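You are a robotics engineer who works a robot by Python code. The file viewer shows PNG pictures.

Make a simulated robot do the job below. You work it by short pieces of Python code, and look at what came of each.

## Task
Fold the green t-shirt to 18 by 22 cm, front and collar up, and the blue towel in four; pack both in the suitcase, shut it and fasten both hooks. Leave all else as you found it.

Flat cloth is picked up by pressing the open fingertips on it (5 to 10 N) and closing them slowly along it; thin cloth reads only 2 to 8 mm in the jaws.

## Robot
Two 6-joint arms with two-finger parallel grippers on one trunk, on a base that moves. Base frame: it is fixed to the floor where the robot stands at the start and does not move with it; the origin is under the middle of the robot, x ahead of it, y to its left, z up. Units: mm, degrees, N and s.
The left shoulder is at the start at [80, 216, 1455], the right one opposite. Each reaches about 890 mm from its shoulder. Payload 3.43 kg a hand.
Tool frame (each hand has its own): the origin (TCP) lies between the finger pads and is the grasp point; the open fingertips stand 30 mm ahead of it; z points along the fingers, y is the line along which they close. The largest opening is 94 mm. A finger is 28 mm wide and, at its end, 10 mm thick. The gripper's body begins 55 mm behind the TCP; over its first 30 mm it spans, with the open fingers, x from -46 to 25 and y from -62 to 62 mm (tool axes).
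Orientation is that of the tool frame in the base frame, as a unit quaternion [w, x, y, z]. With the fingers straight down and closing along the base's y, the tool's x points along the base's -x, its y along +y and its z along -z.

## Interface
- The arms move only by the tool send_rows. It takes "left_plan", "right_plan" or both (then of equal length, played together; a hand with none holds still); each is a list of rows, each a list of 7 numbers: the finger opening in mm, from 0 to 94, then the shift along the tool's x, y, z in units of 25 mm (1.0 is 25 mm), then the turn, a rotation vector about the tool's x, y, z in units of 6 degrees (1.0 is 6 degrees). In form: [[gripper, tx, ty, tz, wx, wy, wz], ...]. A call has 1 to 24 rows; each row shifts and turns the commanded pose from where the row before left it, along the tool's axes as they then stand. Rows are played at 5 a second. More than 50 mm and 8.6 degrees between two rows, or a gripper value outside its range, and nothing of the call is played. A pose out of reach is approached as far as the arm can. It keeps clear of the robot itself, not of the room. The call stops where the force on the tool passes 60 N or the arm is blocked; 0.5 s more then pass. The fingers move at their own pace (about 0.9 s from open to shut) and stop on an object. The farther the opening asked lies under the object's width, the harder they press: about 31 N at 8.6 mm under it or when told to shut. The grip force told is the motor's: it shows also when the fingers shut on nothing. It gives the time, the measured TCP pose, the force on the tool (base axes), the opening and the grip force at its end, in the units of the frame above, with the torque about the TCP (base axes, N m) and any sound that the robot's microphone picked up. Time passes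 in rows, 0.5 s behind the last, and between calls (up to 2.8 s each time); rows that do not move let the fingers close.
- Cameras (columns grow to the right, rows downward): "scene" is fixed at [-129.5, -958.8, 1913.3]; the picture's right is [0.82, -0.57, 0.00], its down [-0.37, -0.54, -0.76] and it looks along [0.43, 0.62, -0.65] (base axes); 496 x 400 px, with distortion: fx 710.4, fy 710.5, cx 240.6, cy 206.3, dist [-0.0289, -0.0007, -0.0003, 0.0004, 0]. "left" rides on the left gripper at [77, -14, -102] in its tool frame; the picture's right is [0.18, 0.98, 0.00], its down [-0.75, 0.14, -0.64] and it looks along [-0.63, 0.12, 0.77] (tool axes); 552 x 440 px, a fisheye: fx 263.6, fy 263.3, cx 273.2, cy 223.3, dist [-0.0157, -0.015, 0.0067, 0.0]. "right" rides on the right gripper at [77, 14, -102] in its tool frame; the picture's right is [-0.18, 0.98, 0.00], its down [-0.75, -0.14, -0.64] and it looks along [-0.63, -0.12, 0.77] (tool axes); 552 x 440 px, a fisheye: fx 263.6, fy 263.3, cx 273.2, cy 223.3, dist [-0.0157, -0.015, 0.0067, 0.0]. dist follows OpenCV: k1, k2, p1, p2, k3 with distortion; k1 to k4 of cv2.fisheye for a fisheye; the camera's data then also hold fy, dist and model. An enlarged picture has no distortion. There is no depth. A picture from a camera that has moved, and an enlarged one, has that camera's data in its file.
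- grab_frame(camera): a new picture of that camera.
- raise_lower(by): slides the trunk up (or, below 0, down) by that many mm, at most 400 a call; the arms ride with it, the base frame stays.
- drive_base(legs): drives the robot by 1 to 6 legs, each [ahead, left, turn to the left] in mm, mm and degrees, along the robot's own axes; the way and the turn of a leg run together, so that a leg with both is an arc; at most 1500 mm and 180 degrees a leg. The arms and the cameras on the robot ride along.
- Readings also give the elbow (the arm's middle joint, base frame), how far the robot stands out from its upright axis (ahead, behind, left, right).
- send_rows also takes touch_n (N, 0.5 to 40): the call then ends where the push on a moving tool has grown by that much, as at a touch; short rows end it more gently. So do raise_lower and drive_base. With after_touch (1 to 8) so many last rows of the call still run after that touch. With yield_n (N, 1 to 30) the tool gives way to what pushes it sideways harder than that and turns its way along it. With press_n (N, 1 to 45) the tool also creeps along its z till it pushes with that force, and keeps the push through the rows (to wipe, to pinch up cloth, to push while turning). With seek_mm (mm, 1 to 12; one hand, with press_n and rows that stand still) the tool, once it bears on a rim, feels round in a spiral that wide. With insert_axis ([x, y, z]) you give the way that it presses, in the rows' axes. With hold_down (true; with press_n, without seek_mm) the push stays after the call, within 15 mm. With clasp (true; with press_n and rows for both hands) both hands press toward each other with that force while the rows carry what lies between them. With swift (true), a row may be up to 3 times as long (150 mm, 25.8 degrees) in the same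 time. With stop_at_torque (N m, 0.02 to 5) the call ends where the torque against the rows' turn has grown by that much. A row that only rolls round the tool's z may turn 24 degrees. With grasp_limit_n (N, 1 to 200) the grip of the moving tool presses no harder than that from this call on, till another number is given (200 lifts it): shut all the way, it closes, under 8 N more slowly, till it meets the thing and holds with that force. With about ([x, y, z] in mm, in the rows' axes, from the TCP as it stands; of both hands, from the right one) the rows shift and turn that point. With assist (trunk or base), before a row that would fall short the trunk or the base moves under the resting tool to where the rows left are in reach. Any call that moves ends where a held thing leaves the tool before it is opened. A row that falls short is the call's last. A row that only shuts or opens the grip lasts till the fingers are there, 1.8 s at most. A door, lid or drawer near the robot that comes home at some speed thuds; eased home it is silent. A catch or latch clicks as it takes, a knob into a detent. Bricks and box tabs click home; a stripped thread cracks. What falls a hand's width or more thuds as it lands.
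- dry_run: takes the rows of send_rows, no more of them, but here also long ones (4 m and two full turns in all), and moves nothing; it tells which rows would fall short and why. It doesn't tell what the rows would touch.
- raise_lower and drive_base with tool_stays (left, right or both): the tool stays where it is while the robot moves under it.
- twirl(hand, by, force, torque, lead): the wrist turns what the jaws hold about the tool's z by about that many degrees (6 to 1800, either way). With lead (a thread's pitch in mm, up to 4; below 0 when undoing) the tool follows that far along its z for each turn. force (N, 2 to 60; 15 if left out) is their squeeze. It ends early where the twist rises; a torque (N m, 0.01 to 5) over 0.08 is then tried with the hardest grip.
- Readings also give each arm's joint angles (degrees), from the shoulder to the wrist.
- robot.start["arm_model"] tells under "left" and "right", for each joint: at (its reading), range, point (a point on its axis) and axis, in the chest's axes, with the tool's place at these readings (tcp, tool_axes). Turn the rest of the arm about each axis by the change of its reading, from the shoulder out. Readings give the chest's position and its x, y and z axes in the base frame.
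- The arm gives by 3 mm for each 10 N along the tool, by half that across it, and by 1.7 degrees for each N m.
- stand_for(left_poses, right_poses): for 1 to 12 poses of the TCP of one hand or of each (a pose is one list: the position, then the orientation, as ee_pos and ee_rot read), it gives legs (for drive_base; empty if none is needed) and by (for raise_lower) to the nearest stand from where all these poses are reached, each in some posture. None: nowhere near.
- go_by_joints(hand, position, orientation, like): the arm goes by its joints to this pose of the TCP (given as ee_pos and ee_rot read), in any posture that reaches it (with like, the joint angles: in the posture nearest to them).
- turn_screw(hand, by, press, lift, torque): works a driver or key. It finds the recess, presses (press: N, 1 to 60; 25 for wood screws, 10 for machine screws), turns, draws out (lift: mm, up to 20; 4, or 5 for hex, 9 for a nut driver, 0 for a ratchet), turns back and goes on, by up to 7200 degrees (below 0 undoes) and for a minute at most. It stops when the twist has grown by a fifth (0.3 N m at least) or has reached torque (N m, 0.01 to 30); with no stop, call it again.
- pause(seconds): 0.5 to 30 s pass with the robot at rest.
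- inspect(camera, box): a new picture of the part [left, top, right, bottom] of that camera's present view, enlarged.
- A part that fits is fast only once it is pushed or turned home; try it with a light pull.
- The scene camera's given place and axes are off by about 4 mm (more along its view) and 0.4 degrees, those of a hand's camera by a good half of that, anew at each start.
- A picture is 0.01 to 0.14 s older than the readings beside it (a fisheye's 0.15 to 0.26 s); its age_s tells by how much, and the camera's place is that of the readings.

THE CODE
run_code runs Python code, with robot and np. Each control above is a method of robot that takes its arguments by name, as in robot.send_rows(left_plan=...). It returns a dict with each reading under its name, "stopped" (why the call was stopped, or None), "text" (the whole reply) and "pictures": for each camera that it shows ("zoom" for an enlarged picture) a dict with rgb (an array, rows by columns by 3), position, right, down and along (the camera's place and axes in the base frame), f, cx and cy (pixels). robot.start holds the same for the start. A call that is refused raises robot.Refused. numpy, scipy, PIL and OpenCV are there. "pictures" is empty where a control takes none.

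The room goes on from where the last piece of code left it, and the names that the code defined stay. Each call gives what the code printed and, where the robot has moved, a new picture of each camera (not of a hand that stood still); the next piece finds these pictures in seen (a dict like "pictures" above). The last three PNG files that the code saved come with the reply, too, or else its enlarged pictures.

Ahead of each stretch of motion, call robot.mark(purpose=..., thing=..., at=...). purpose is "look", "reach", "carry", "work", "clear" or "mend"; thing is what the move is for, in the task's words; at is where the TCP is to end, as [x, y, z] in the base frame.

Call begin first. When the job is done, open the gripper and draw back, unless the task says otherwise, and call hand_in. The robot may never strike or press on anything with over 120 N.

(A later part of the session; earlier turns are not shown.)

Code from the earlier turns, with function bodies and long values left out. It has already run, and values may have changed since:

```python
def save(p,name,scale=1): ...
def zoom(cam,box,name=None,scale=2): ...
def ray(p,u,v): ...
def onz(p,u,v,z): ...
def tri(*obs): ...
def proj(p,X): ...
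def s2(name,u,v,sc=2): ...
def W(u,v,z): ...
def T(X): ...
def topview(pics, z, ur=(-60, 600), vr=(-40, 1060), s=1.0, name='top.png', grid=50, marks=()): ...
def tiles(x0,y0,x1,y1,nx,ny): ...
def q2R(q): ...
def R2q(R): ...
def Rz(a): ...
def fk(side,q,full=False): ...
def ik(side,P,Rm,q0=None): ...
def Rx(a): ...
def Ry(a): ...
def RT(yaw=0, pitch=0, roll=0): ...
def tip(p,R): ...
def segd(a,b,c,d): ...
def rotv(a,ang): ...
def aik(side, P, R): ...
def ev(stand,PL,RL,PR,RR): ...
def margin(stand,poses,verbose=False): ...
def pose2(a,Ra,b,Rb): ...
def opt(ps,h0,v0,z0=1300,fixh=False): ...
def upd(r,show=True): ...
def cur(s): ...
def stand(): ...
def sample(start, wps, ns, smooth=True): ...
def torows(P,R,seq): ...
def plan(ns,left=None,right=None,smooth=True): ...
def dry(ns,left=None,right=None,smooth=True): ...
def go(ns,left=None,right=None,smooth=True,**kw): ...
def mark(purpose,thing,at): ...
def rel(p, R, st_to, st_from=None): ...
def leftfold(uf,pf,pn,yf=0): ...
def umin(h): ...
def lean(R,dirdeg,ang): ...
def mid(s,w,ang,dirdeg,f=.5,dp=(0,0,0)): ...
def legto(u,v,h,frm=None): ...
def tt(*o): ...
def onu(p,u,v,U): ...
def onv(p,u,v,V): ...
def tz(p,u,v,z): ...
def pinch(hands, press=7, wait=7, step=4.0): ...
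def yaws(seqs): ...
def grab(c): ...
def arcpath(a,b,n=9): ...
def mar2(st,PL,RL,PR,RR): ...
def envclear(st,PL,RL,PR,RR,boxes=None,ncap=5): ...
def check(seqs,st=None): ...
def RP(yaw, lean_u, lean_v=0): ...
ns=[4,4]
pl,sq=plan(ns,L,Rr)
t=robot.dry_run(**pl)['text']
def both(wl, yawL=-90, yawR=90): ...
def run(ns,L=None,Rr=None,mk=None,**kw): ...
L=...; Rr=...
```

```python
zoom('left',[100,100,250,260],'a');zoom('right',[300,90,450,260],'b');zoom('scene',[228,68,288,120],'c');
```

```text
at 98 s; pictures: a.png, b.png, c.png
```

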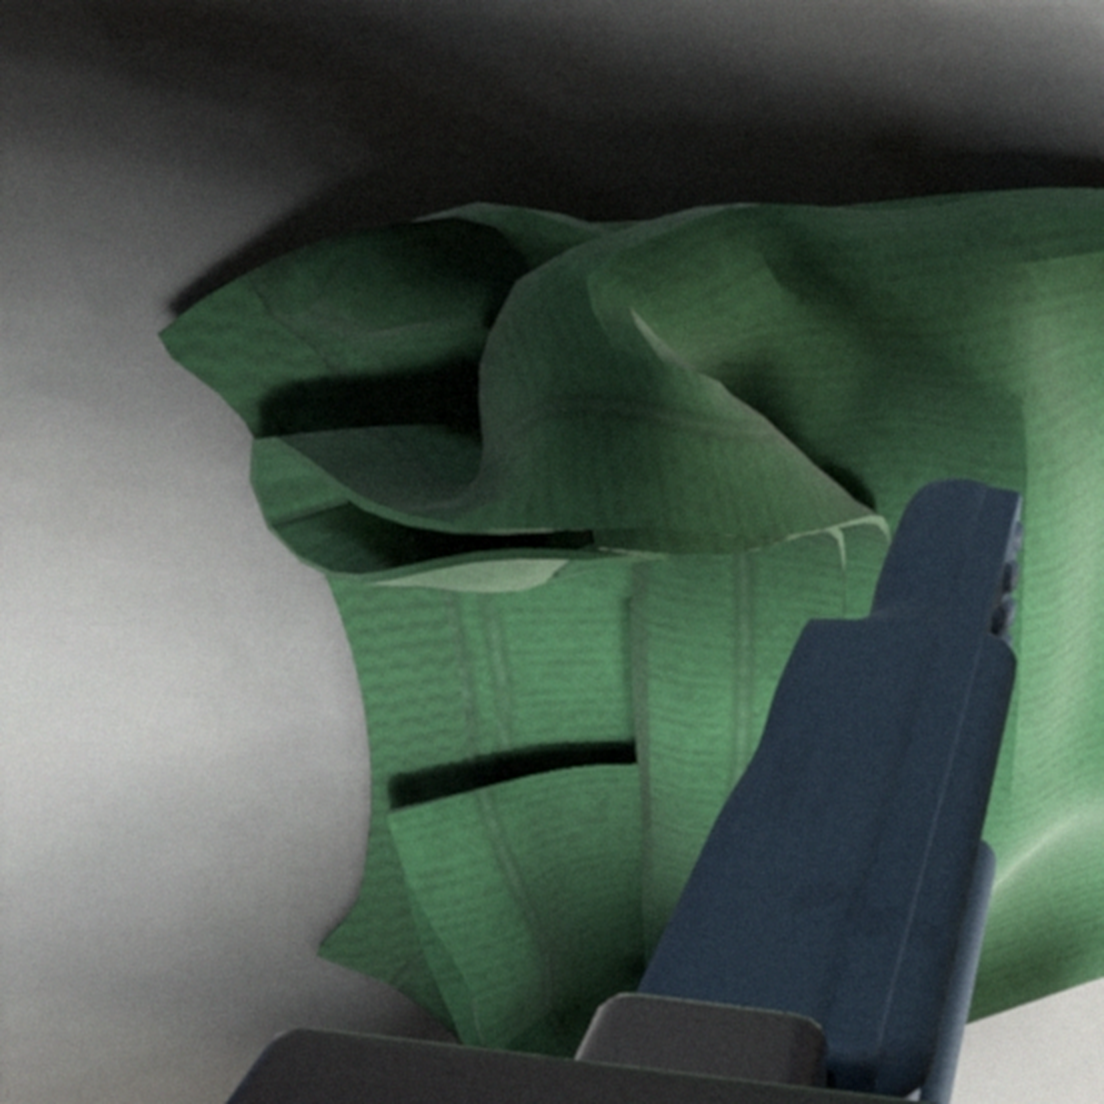

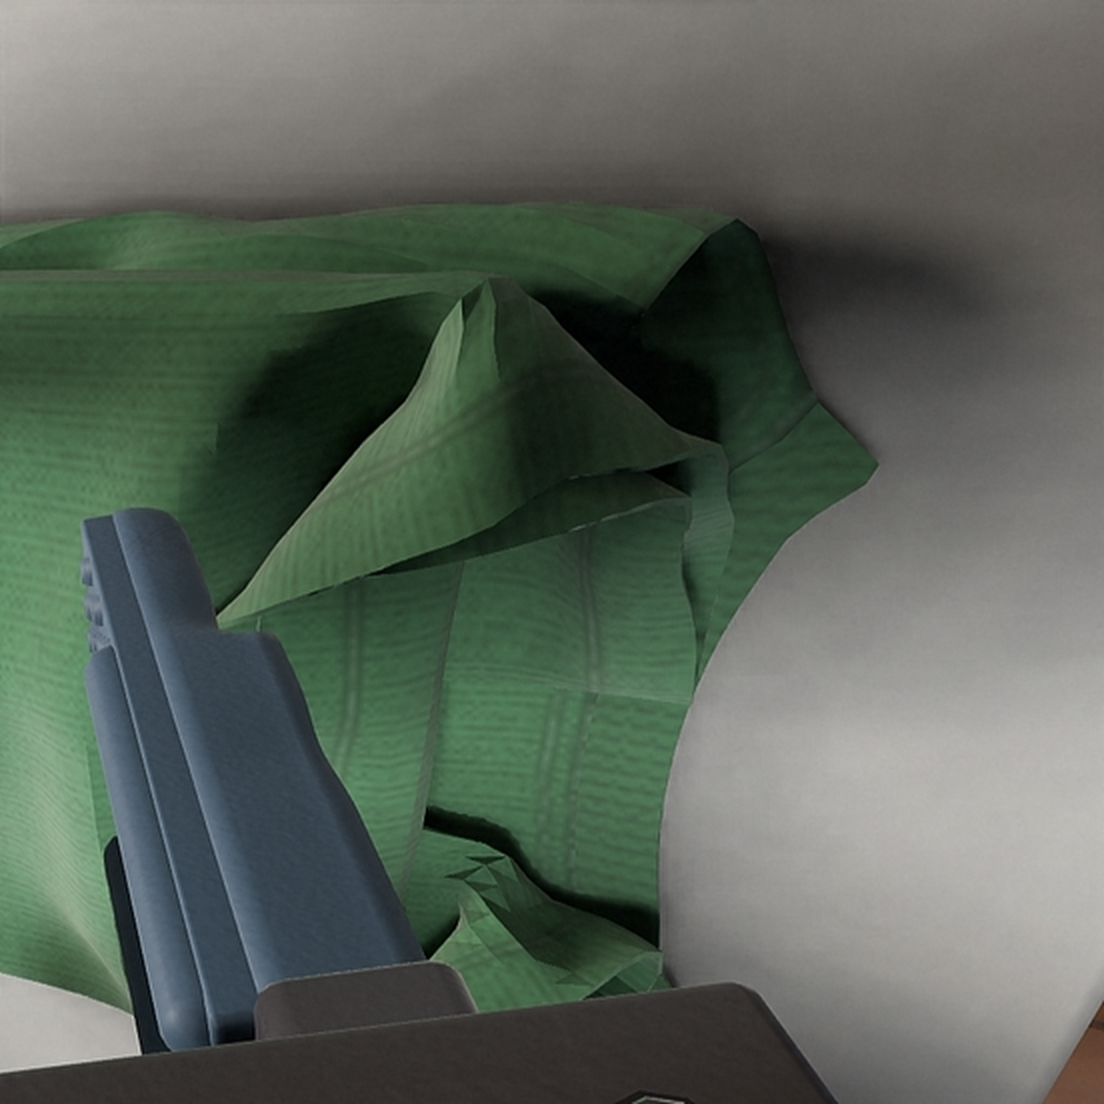

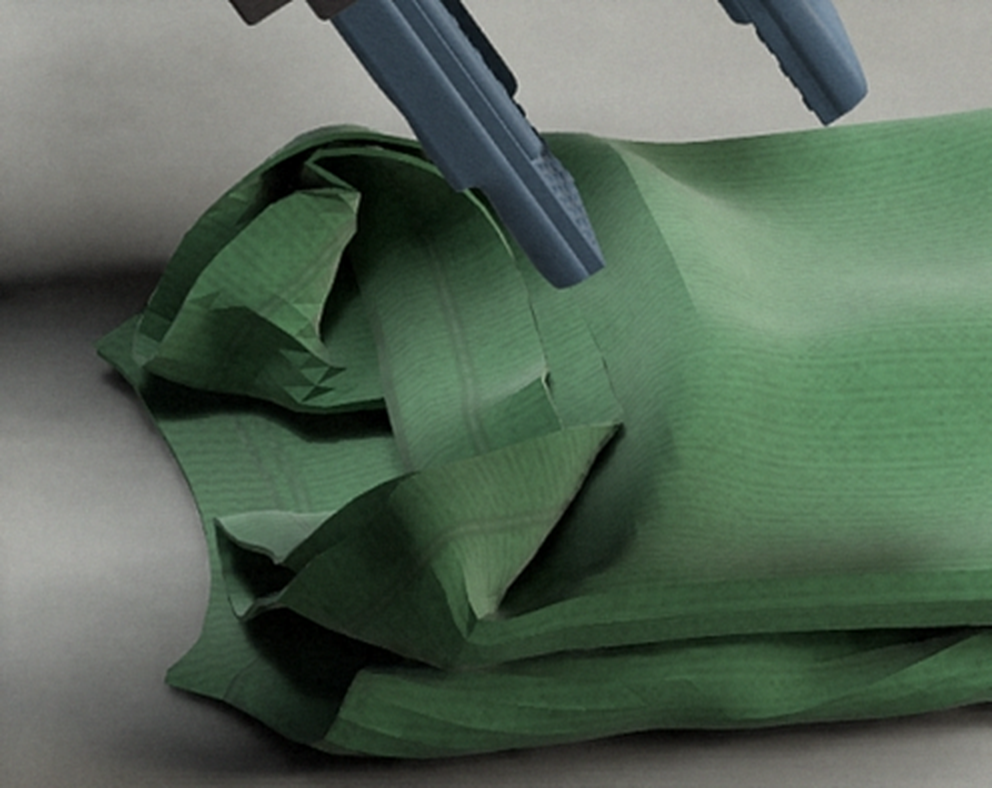

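```python
print('R ear',tt(s2('b',218,622),s2('c',622,427)))
print('R corner',tt(s2('b',487,278),s2('c',478,625)))
print('R flap end',tt(s2('b',690,497),s2('c',218,519)))
print('collar tip R',tt(s2('b',878,465),s2('c',167,682)), tt(s2('b',878,465),s2('a',318,950)))
print('collar tip L',tt(s2('a',160,335),s2('c',98,350)))
print('R flap corner',tt(s2('a',390,812),s2('b',690,700)))
print('L ear',tt(s2('a',885,520),s2('c',478,190)))
for v in (640,610,580): print(v,onv(*s2('c',660,225),v),onv(*s2('c',560,310),v))
for z in (845,855,865): print(z,tz(*s2('a',1022,480),z),tz(*s2('b',95,780),z),tz(*s2('c',660,225),z),'| hem',tz(*s2('a',640,700),z),tz(*s2('b',435,740),z),tz(*s2('c',385,380),z))
```

```text
R ear (array([139.9, 571. , 860.7]), [0.8, 0.8])
R corner (array([104.8, 521.1, 853.4]), [1.6, 1.6])
R flap end (array([ 69.2, 546.4, 862.8]), [9.1, 9.1])
collar tip R (array([ 55.3, 558.2, 821.7]), [2.9, 2.9]) (array([ 57.5, 558.1, 819.8]), [0.4, 0.4])
collar tip L (array([ 59.1, 668.6, 826. ]), [1.9, 1.9])
R flap corner (array([ 73.1, 593.4, 831. ]), [0.5, 0.5])
L ear (array([133.8, 655.5, 864.2]), [6.2, 6.2])
640 [160.1 640.  860.1] [141.2 640.  843.6]
610 [153.6 610.  878.4] [135.1 610.  862.1]
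580 [147.1 580.  896.7] [128.9 580.  880.7]
845 [171.8 648.7 845. ] [174.8 621.5 845. ] [165.4 664.8 845. ] | hem [109.1 617.1 845. ] [108.9 598.7 845. ] [103.8 618.7 845. ]
855 [166.5 654.  855. ] [169.3 613.3 855. ] [161.9 648.4 855. ] | hem [107. 624. 855.] [106.8 591.7 855. ] [100.8 602.7 855. ]
865 [161.2 659.3 865. ] [163.9 605.1 865. ] [158.3 632.  865. ] | hem [105.  630.9 865. ] [104.8 584.7 865. ] [ 97.8 586.7 865. ]
at 98 s; pictures: none, as the robot has not moved
```

```python
def both2(wl):
    # (u, v-centre, half spacing, z, lean, inward roll, opening)
    return [((u,v+h,z),RP(-90,p,-r),o) for u,v,h,z,p,r,o in wl],[((u,v-h,z),RP(90,p,r),o) for u,v,h,z,p,r,o in wl]
L,Rr=both2([(168,610,50,890,14,8,20),(164,610,45,848,6,11,12),(125,610,45,842,9,11,12),(80,610,46,838,15,11,12),(58,610,47,846,20,11,12),(62,610,55,885,30,6,12),(150,608,67,925,26,0,44)])
ns=[3,3,3,3,2,2,4]
r=run(ns,L,Rr,('mend','green t-shirt'))
zoom('scene',[215,50,335,140],'a')
topview([grab('right')],835,ur=(0,400),vr=(420,820),s=2.4,name='top.png',grid=25)
topview([grab('left')],835,ur=(0,400),vr=(420,820),s=2.4,name='top2.png',grid=25);
```

```text
L short -131 wp 114 elb 878 | R short -126 wp 113 elb 879 | clear 32 env (69, 'left', 3, 'table', 12)
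stopped: None | t 102.5
  left tip [148.5 674.6 925.3] z [0.44, -0.0, -0.9] y [0.9, 0.01, 0.44] F [ 1.8  1.4 -0.5] op 43.7 gf 0.1
  right tip [148.8 541.2 925.8] z [0.44, 0.01, -0.9] y [-0.9, 0.0, -0.44] F [-0.4  1.1  1.9] op 44.4 gf 0.0
  stand [-461.4  610.7   -0.7 1224.9]
   {"left joints allow a turn about the tool's z of": [90.0, -240.0], "right joints allow a turn about the tool's z of": [240.0, -90.0]}
  # left joints allow a turn about the tool's z of: [90.0, -240.0]
  # right joints allow a turn about the tool's z of: [240.0, -90.0]
at 103 s; pictures: scene, right, left, a.png, top.png, top2.png
```

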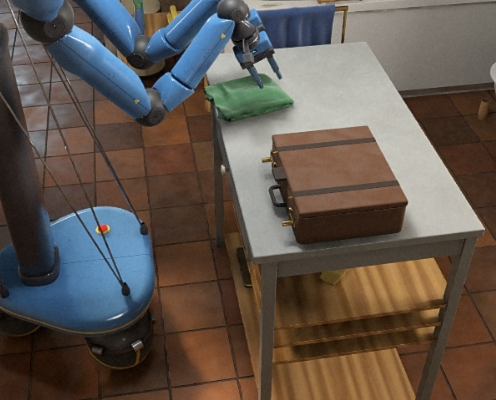

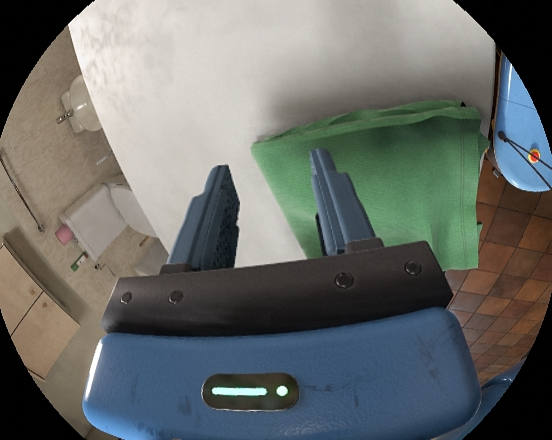

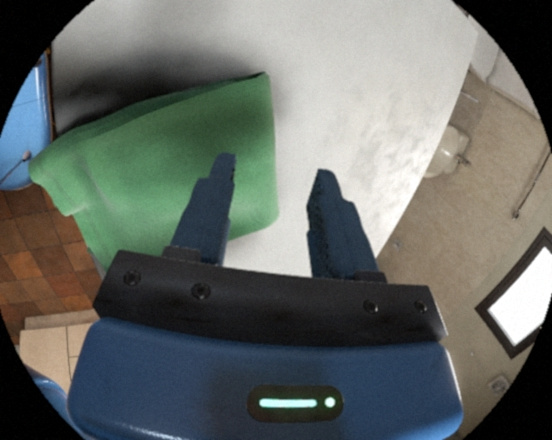

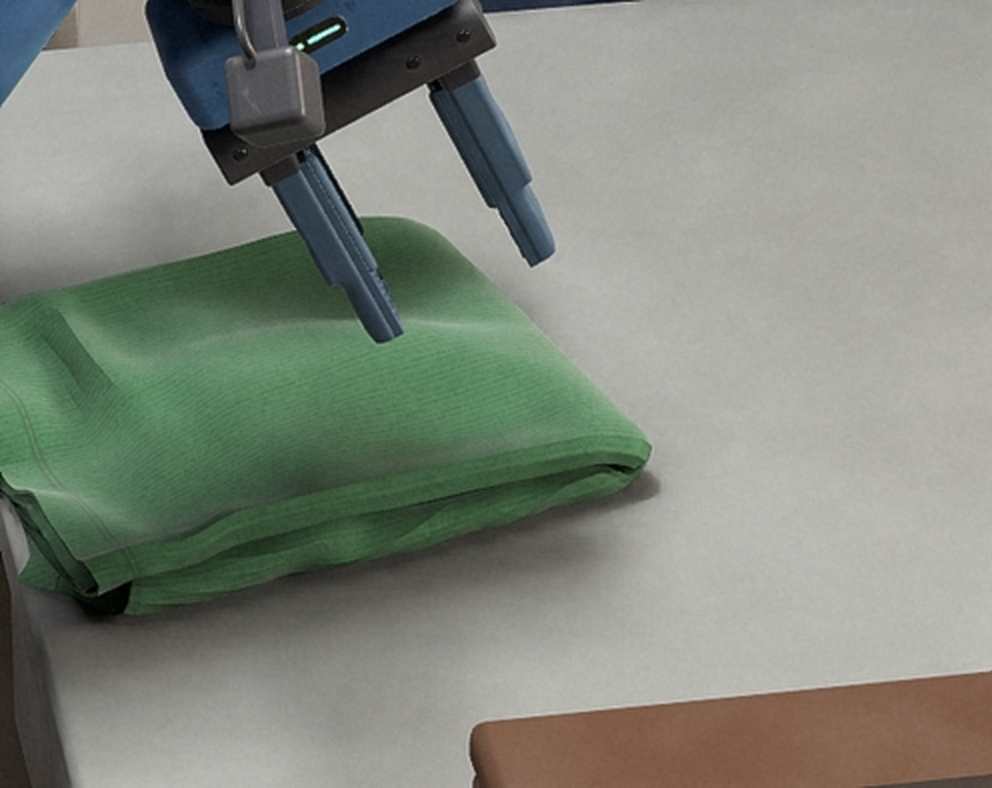

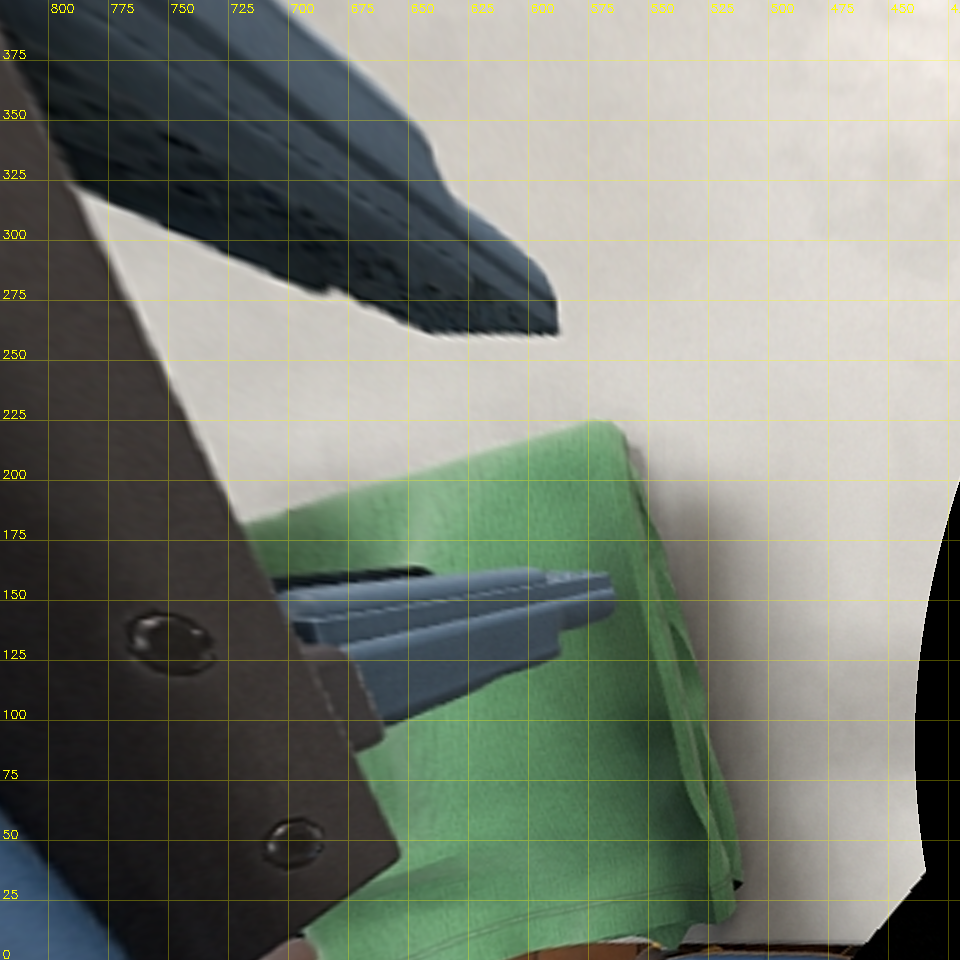

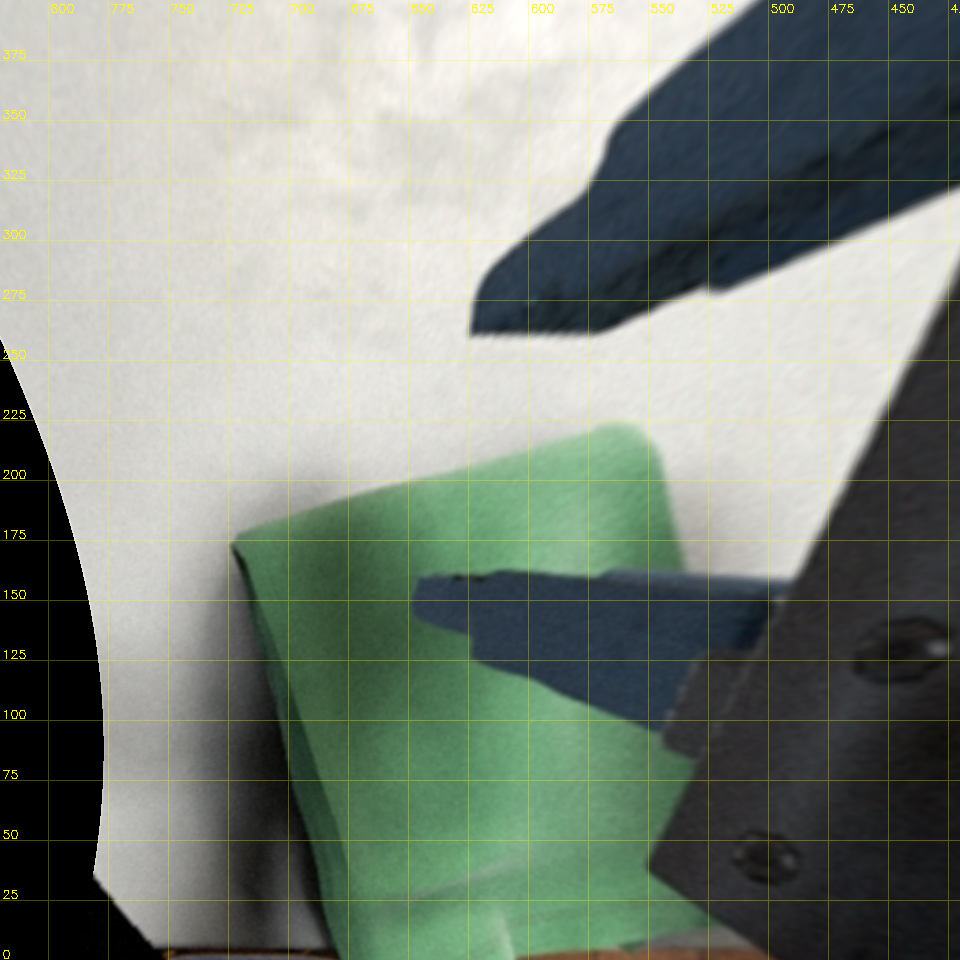

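```python
an=15;a=np.array([np.cos(np.radians(an)),np.sin(np.radians(an)),0]);b=np.array([-a[1],a[0],0])
C=np.array([199,641,0])-33*a
pL=C+63*b;pR=C-63*b;print(pL,pR)
L=[((pL[0],pL[1],880),RP(-90+an,9),44),((pL[0],pL[1],836),RP(-90+an,0),44)]
Rr=[((pR[0],pR[1],880),RP(90+an,9),44),((pR[0],pR[1],836),RP(90+an,0),44)]
r=run([4,3],L,Rr,('reach','green t-shirt'))
zoom('scene',[200,50,320,140],'a')
```

```text
[150.8 693.3   0. ] [183.4 571.6   0. ]
L short -117 wp 119 elb 932 | R short -70 wp 113 elb 941 | clear 30 env (81, 'left', 2, 'table', 7)
NOT RUN: left hand would fall short: row 2, 3, 4 (row 2: joint 5 at its end (1 is at the shoulder); short by 4.0 mm and 2.0 degrees; the last pose is in reach with the trunk moved by 50.0 mm; with assist the robot looks for a place from which the rows are in reach)
at 103 s; pictures: scene, a.png
```

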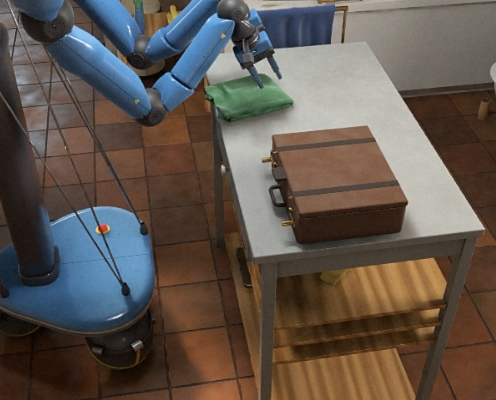

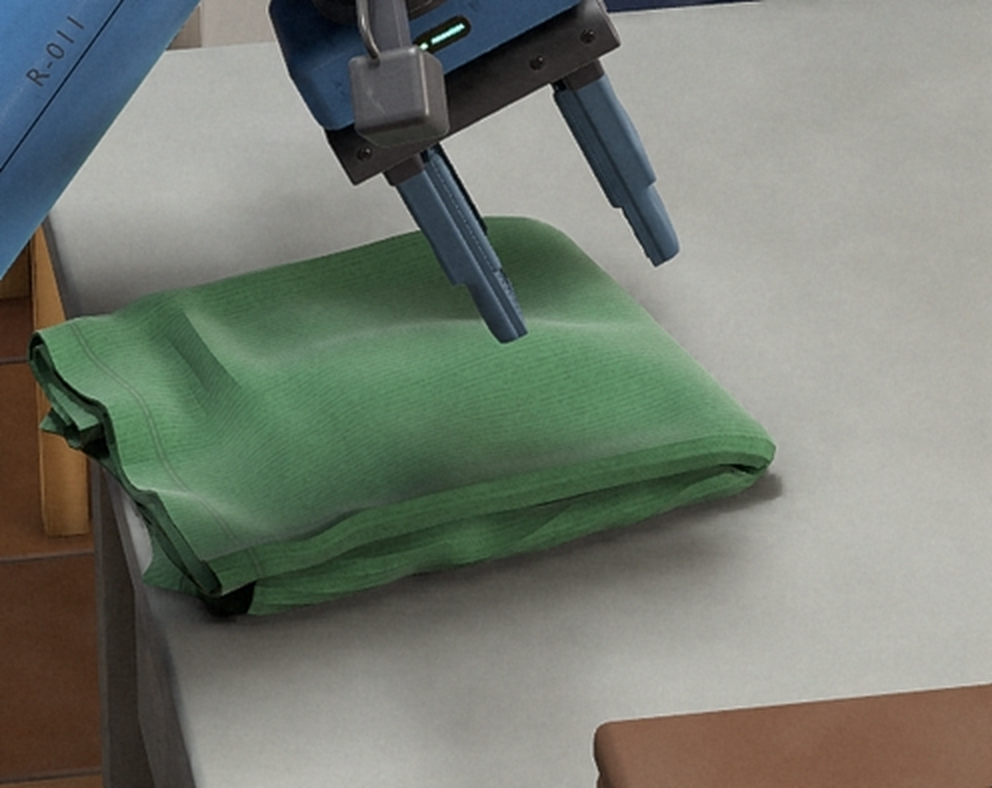

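```python
L=[((pL[0],pL[1],878),RP(-90+an,14),44),((pL[0],pL[1],836),RP(-90+an,1),44)]
Rr=[((pR[0],pR[1],878),RP(90+an,13),44),((pR[0],pR[1],836),RP(90+an,0),44)]
r=run([4,3],L,Rr,('reach','green t-shirt'))
if r:
    mark('work','green t-shirt',(pL[0]-18,pL[1]-5,858))
    pinch({'left':-1,'right':1},press=8,wait=7)
    zoom('scene',[240,65,320,125],'a');zoom('left',[190,90,370,260],'b');zoom('right',[190,90,370,260],'c');
```

```text
L short -121 wp 117 elb 928 | R short -70 wp 111 elb 939 | clear 30 env (81, 'left', 2, 'table', 7)
NOT RUN: left hand would fall short: row 5, 7 (row 5: joint 5 at its end (1 is at the shoulder); short by 4.0 mm and 2.0 degrees; the last pose is in reach with the trunk moved by 50.0 mm; with assist the robot looks for a place from which the rows are in reach)
at 103 s; pictures: scene
```

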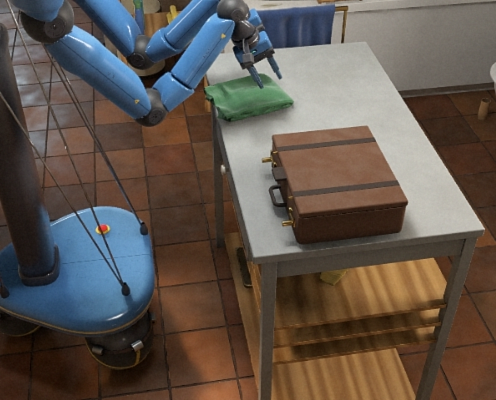

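```python
mark('reach','green t-shirt',(pL[0],pL[1],866))
upd(robot.raise_lower(by=70,tool_stays='both'))
L=[((pL[0],pL[1],878),RP(-90+an,10),44),((pL[0],pL[1],836),RP(-90+an,0),44)]
Rr=[((pR[0],pR[1],878),RP(90+an,10),44),((pR[0],pR[1],836),RP(90+an,0),44)]
r=run([4,3],L,Rr,('reach','green t-shirt'))
if r:
    mark('work','green t-shirt',(pL[0]-18,pL[1]-5,858))
    pinch({'left':-1,'right':1},press=8,wait=7)
    zoom('scene',[240,65,320,125],'a');zoom('left',[190,90,370,260],'b');zoom('right',[190,90,370,260],'c');
```

```text
stopped: None | t 104.3
  left tip [149.6 674.9 924.1] z [0.44, -0.0, -0.9] y [0.9, 0.01, 0.44] F [ 2.1  1.3 -0.6] op 43.7 gf 0.0
  right tip [150.  541.6 924.8] z [0.44, 0.01, -0.9] y [-0.9, 0.0, -0.44] F [0.3 1.3 2.2] op 44.4 gf 0.1
  stand [-461.3  610.8   -0.7 1294.1]
L short -94 wp 108 elb 979 | R short -49 wp 102 elb 988 | clear 30 env (81, 'left', 2, 'table', 7)
stopped: None | t 106.2
  left tip [150.1 693.  836.7] z [0.0, 0.0, -1.0] y [0.97, 0.25, 0.0] F [ 1.1  0.9 -0.2] op 43.7 gf 0.1
  right tip [182.6 570.8 836.8] z [0.0, -0.01, -1.0] y [-0.97, -0.26, 0.0] F [-1.5  2.2  1.2] op 44.4 gf 0.0
  stand [-461.3  610.8   -0.7 1294.1]
   {"left joints allow a turn about the tool's z of": [110.0, -230.0], "right joints allow a turn about the tool's z of": [260.0, -80.0]}
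  # left joints allow a turn about the tool's z of: [110.0, -230.0]
  # right joints allow a turn about the tool's z of: [260.0, -80.0]
stopped: None | t 111.0
  left tip [133.4 687.8 828.7] z [0.01, 0.0, -1.0] y [0.97, 0.25, 0.01] F [4.7 1.2 7.8] op 8.4 gf 12.5
  right tip [164.3 566.2 829.2] z [0.0, 0.0, -1.0] y [-0.97, -0.26, -0.0] F [1.2 3.6 8.7] op 7.0 gf 15.5
  stand [-461.3  610.8   -0.7 1294.1]
   {'left_mean force': [4.86, -0.96, 7.51], 'right_mean force': [2.63, 2.55, 8.71], "left joints allow a turn about the tool's z of": [110.0, -230.0], "right joints allow a turn about the tool's z of": [260.0, -80.0]}
  # left_mean force: [4.86, -0.96, 7.51]
  # right_mean force: [2.63, 2.55, 8.71]
  # left joints allow a turn about the tool's z of: [110.0, -230.0]
  # right joints allow a turn about the tool's z of: [260.0, -80.0]
at 111 s; pictures: scene, right, left, a.png, b.png, c.png
```

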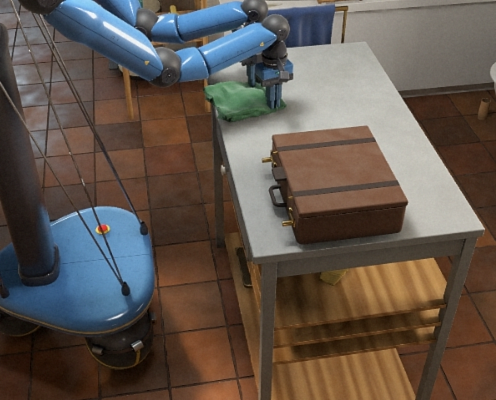

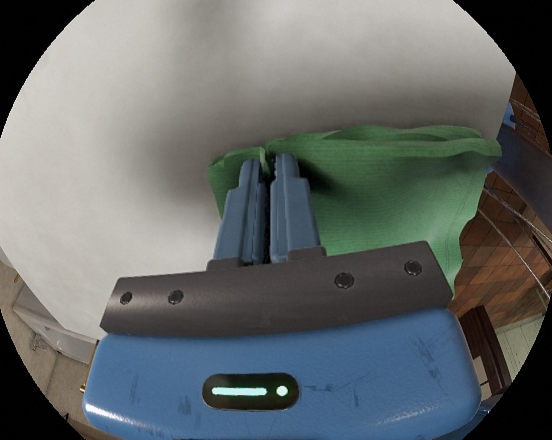

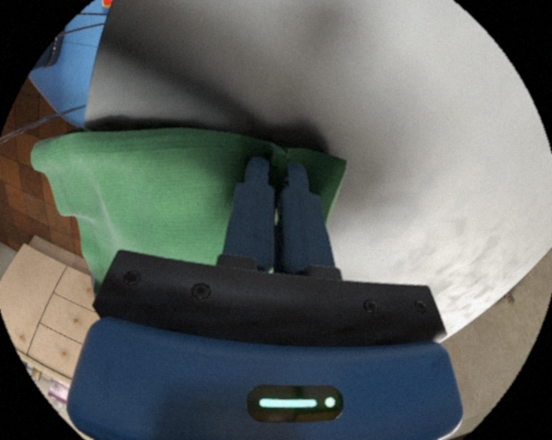

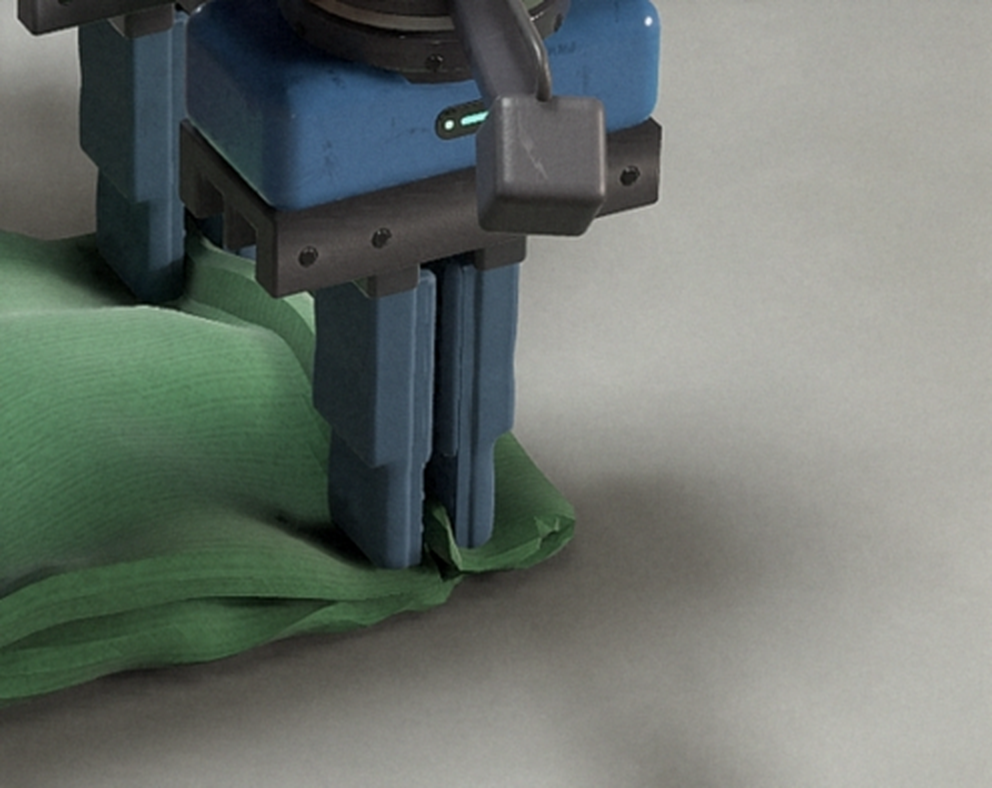

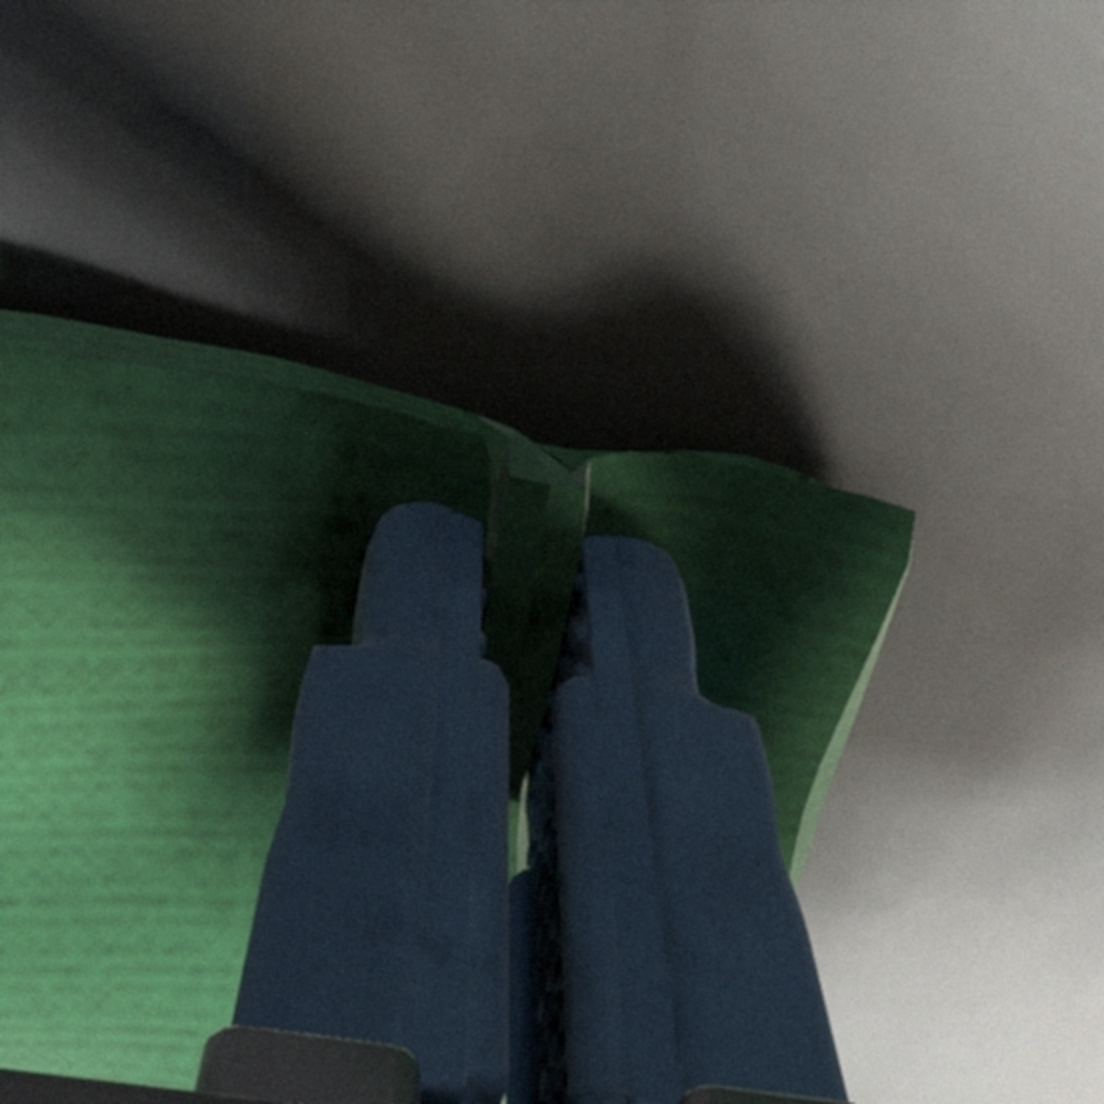

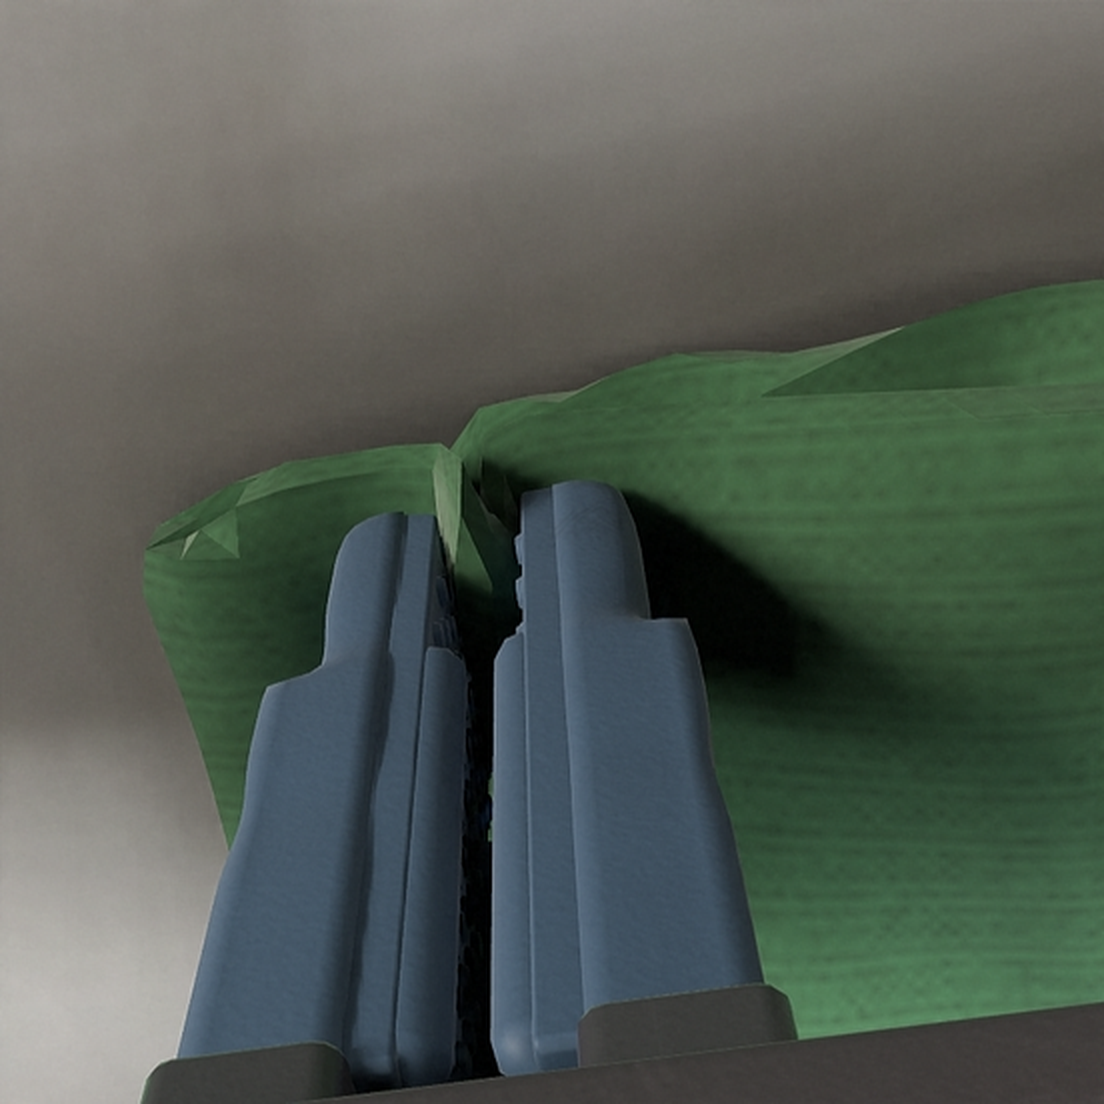

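```python
L=[((123,688,828.7),RP(-90,0),0),((141,688,829.5),RP(-90,0),44),((141,688,850),RP(-90,3),46),((110,688,905),RP(-90,25),50)]
Rr=[((123,562,829.2),RP(90,0),0),((141,562,830),RP(90,0),44),((141,562,850),RP(90,3),46),((110,562,905),RP(90,25),50)]
r=run([6,7,2,4],L,Rr,('mend','green t-shirt'))
zoom('scene',[185,60,305,150],'a')
topview([grab('right')],835,ur=(-100,250),vr=(450,800),s=2.6,name='top.png',grid=25)
topview([grab('left')],835,ur=(-100,250),vr=(450,800),s=2.6,name='top2.png',grid=25);
```

```text
L short -99 wp 109 elb 957 | R short -76 wp 107 elb 962 | clear 29 env (74, 'left', 2, 'table', 1)
stopped: None | t 115.3
  left tip [107.5 688.8 900.7] z [0.41, -0.01, -0.91] y [0.91, -0.0, 0.41] F [ 1.6 -0.3 -0.8] op 49.2 gf 0.1
  right tip [108.5 562.3 903.1] z [0.42, -0.0, -0.91] y [-0.91, 0.0, -0.42] F [0.1 3.4 2.7] op 50.4 gf 0.0
  stand [-461.5  610.8   -0.7 1294.1]
   {"left joints allow a turn about the tool's z of": [90.0, -240.0], "right joints allow a turn about the tool's z of": [240.0, -100.0]}
  # left joints allow a turn about the tool's z of: [90.0, -240.0]
  # right joints allow a turn about the tool's z of: [240.0, -100.0]
at 115 s; pictures: scene, right, left, a.png, top.png, top2.png
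```

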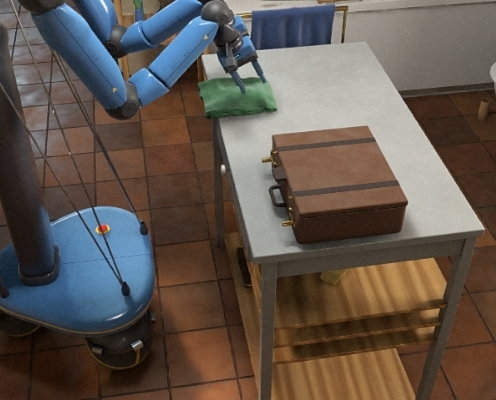

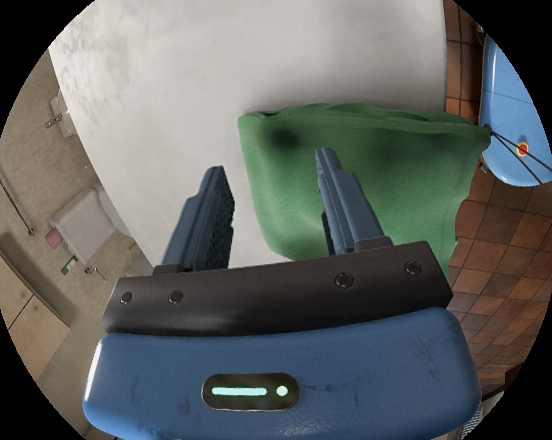

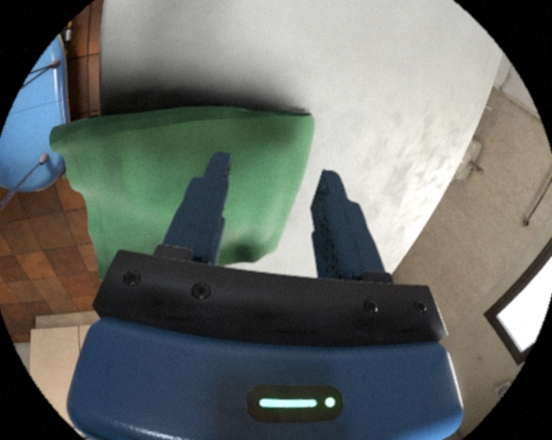

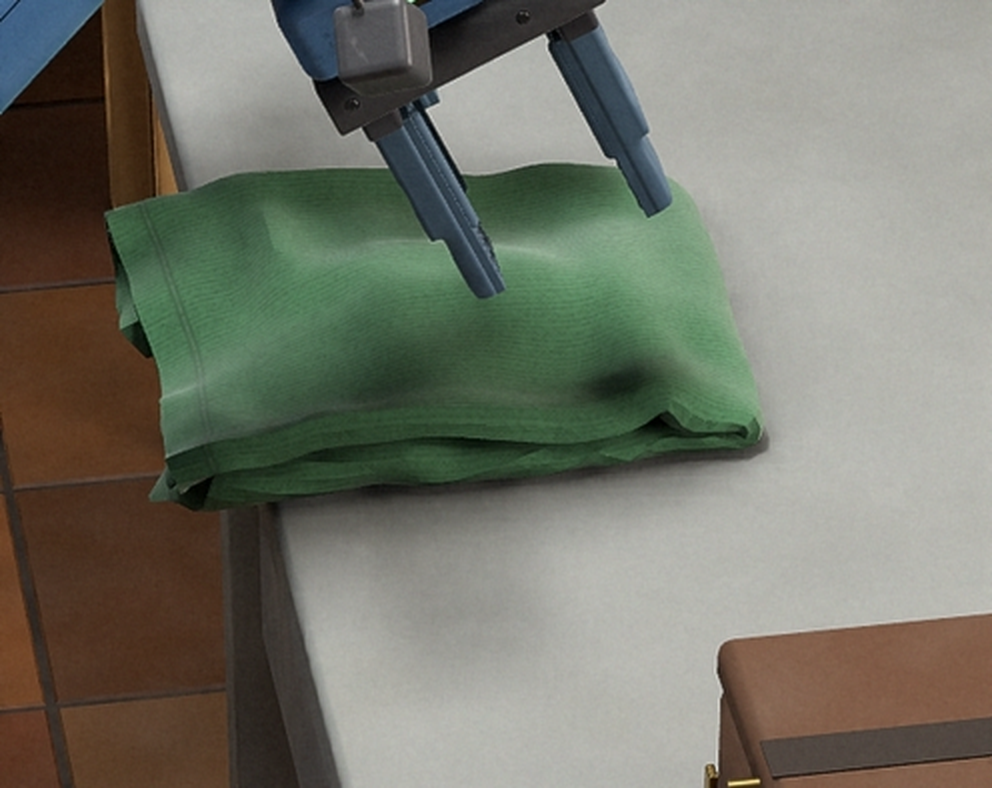

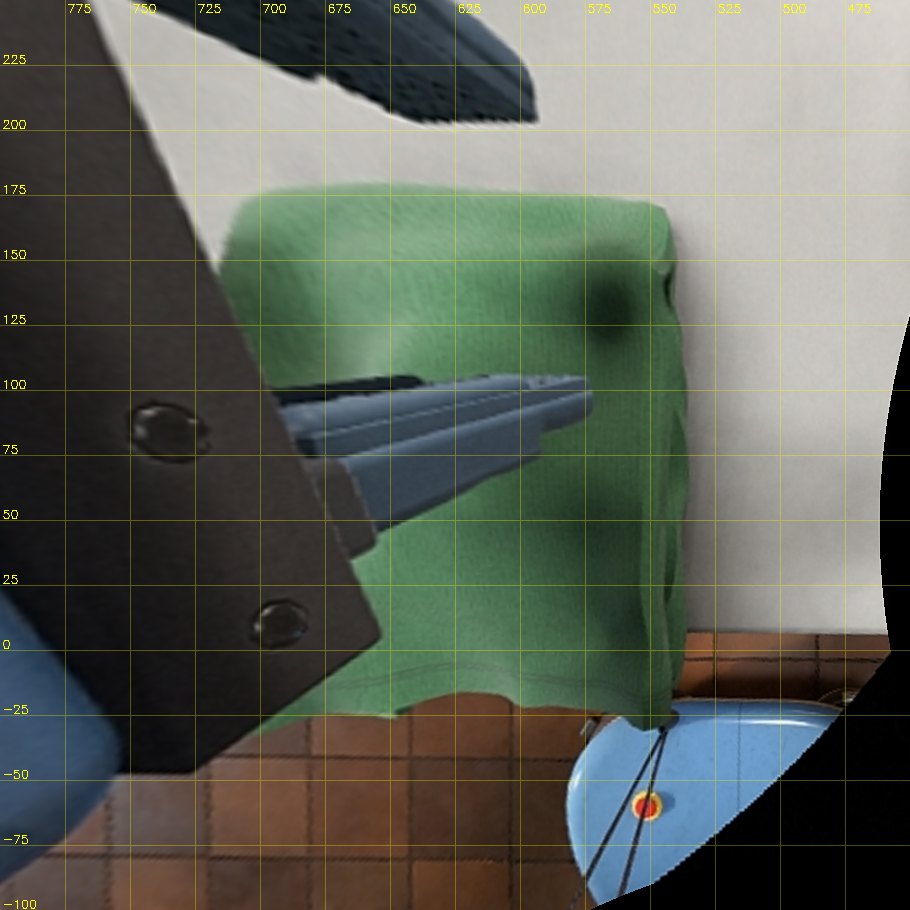

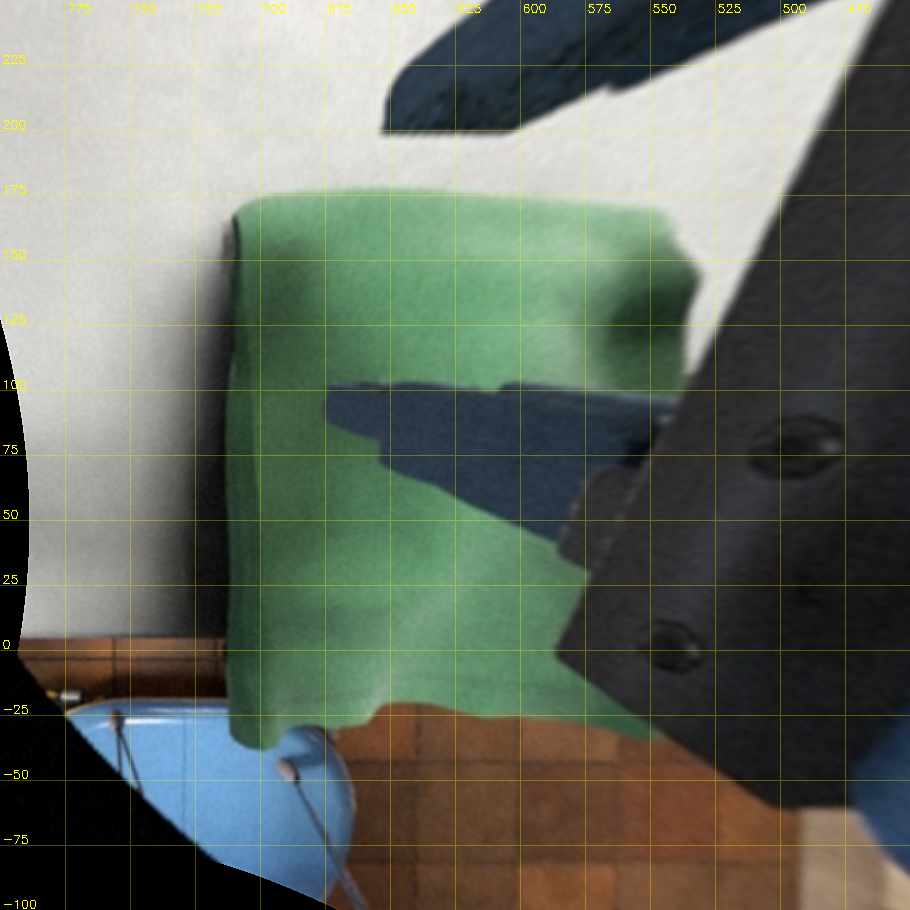

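```python
mark('reach','green t-shirt',(-34,686,835))
upd(robot.drive_base(legs=[legto(-580,620,0)]))
def both(wl,h=62):
    return [((u,v+h,z),RP(-90,p),o) for u,v,z,p,o in wl],[((u,v-h,z),RP(90,p),o) for u,v,z,p,o in wl]
L,Rr=both([(-62,624,885,52,60),(-70,624,845,74,66),(-52,624,838,80,66)])
r=run([5,4,2],L,Rr,('reach','green t-shirt'))
zoom('scene',[165,55,285,145],'a')
```

```text
stopped: None | t 117.1
  left tip [-13.5 704.3 900. ] z [0.41, -0.0, -0.91] y [0.91, 0.01, 0.41] F [ 1.9 -0.5 -0.2] op 49.2 gf 0.0
  right tip [-11.3 577.6 901.9] z [0.42, 0.0, -0.91] y [-0.91, -0.01, -0.42] F [-0.5  1.4  0.7] op 50.4 gf 0.1
  stand [-581.5  619.3    0.3 1294.1]
L short -191 wp 98 elb 930 | R short -190 wp 98 elb 930 | clear 28 env (121, 'left', 2, 'table', 11)
stopped: None | t 120.9
  left tip [-52.7 686.7 839.3] z [0.98, 0.0, -0.17] y [0.17, -0.0, 0.98] F [ 2.3 -0.6  2.2] op 67.2 gf 0.1
  right tip [-52.  561.3 838.5] z [0.98, -0.0, -0.18] y [-0.18, -0.0, -0.98] F [3.3 3.4 2.7] op 66.5 gf 0.1
  stand [-581.3  619.3    0.3 1294.1]
   {"left joints allow a turn about the tool's z of": [160.0, -180.0], "right joints allow a turn about the tool's z of": [180.0, -160.0]}
  # left joints allow a turn about the tool's z of: [160.0, -180.0]
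  # right joints allow a turn about the tool's z of: [180.0, -160.0]
at 121 s; pictures: scene, right, left, a.png
```

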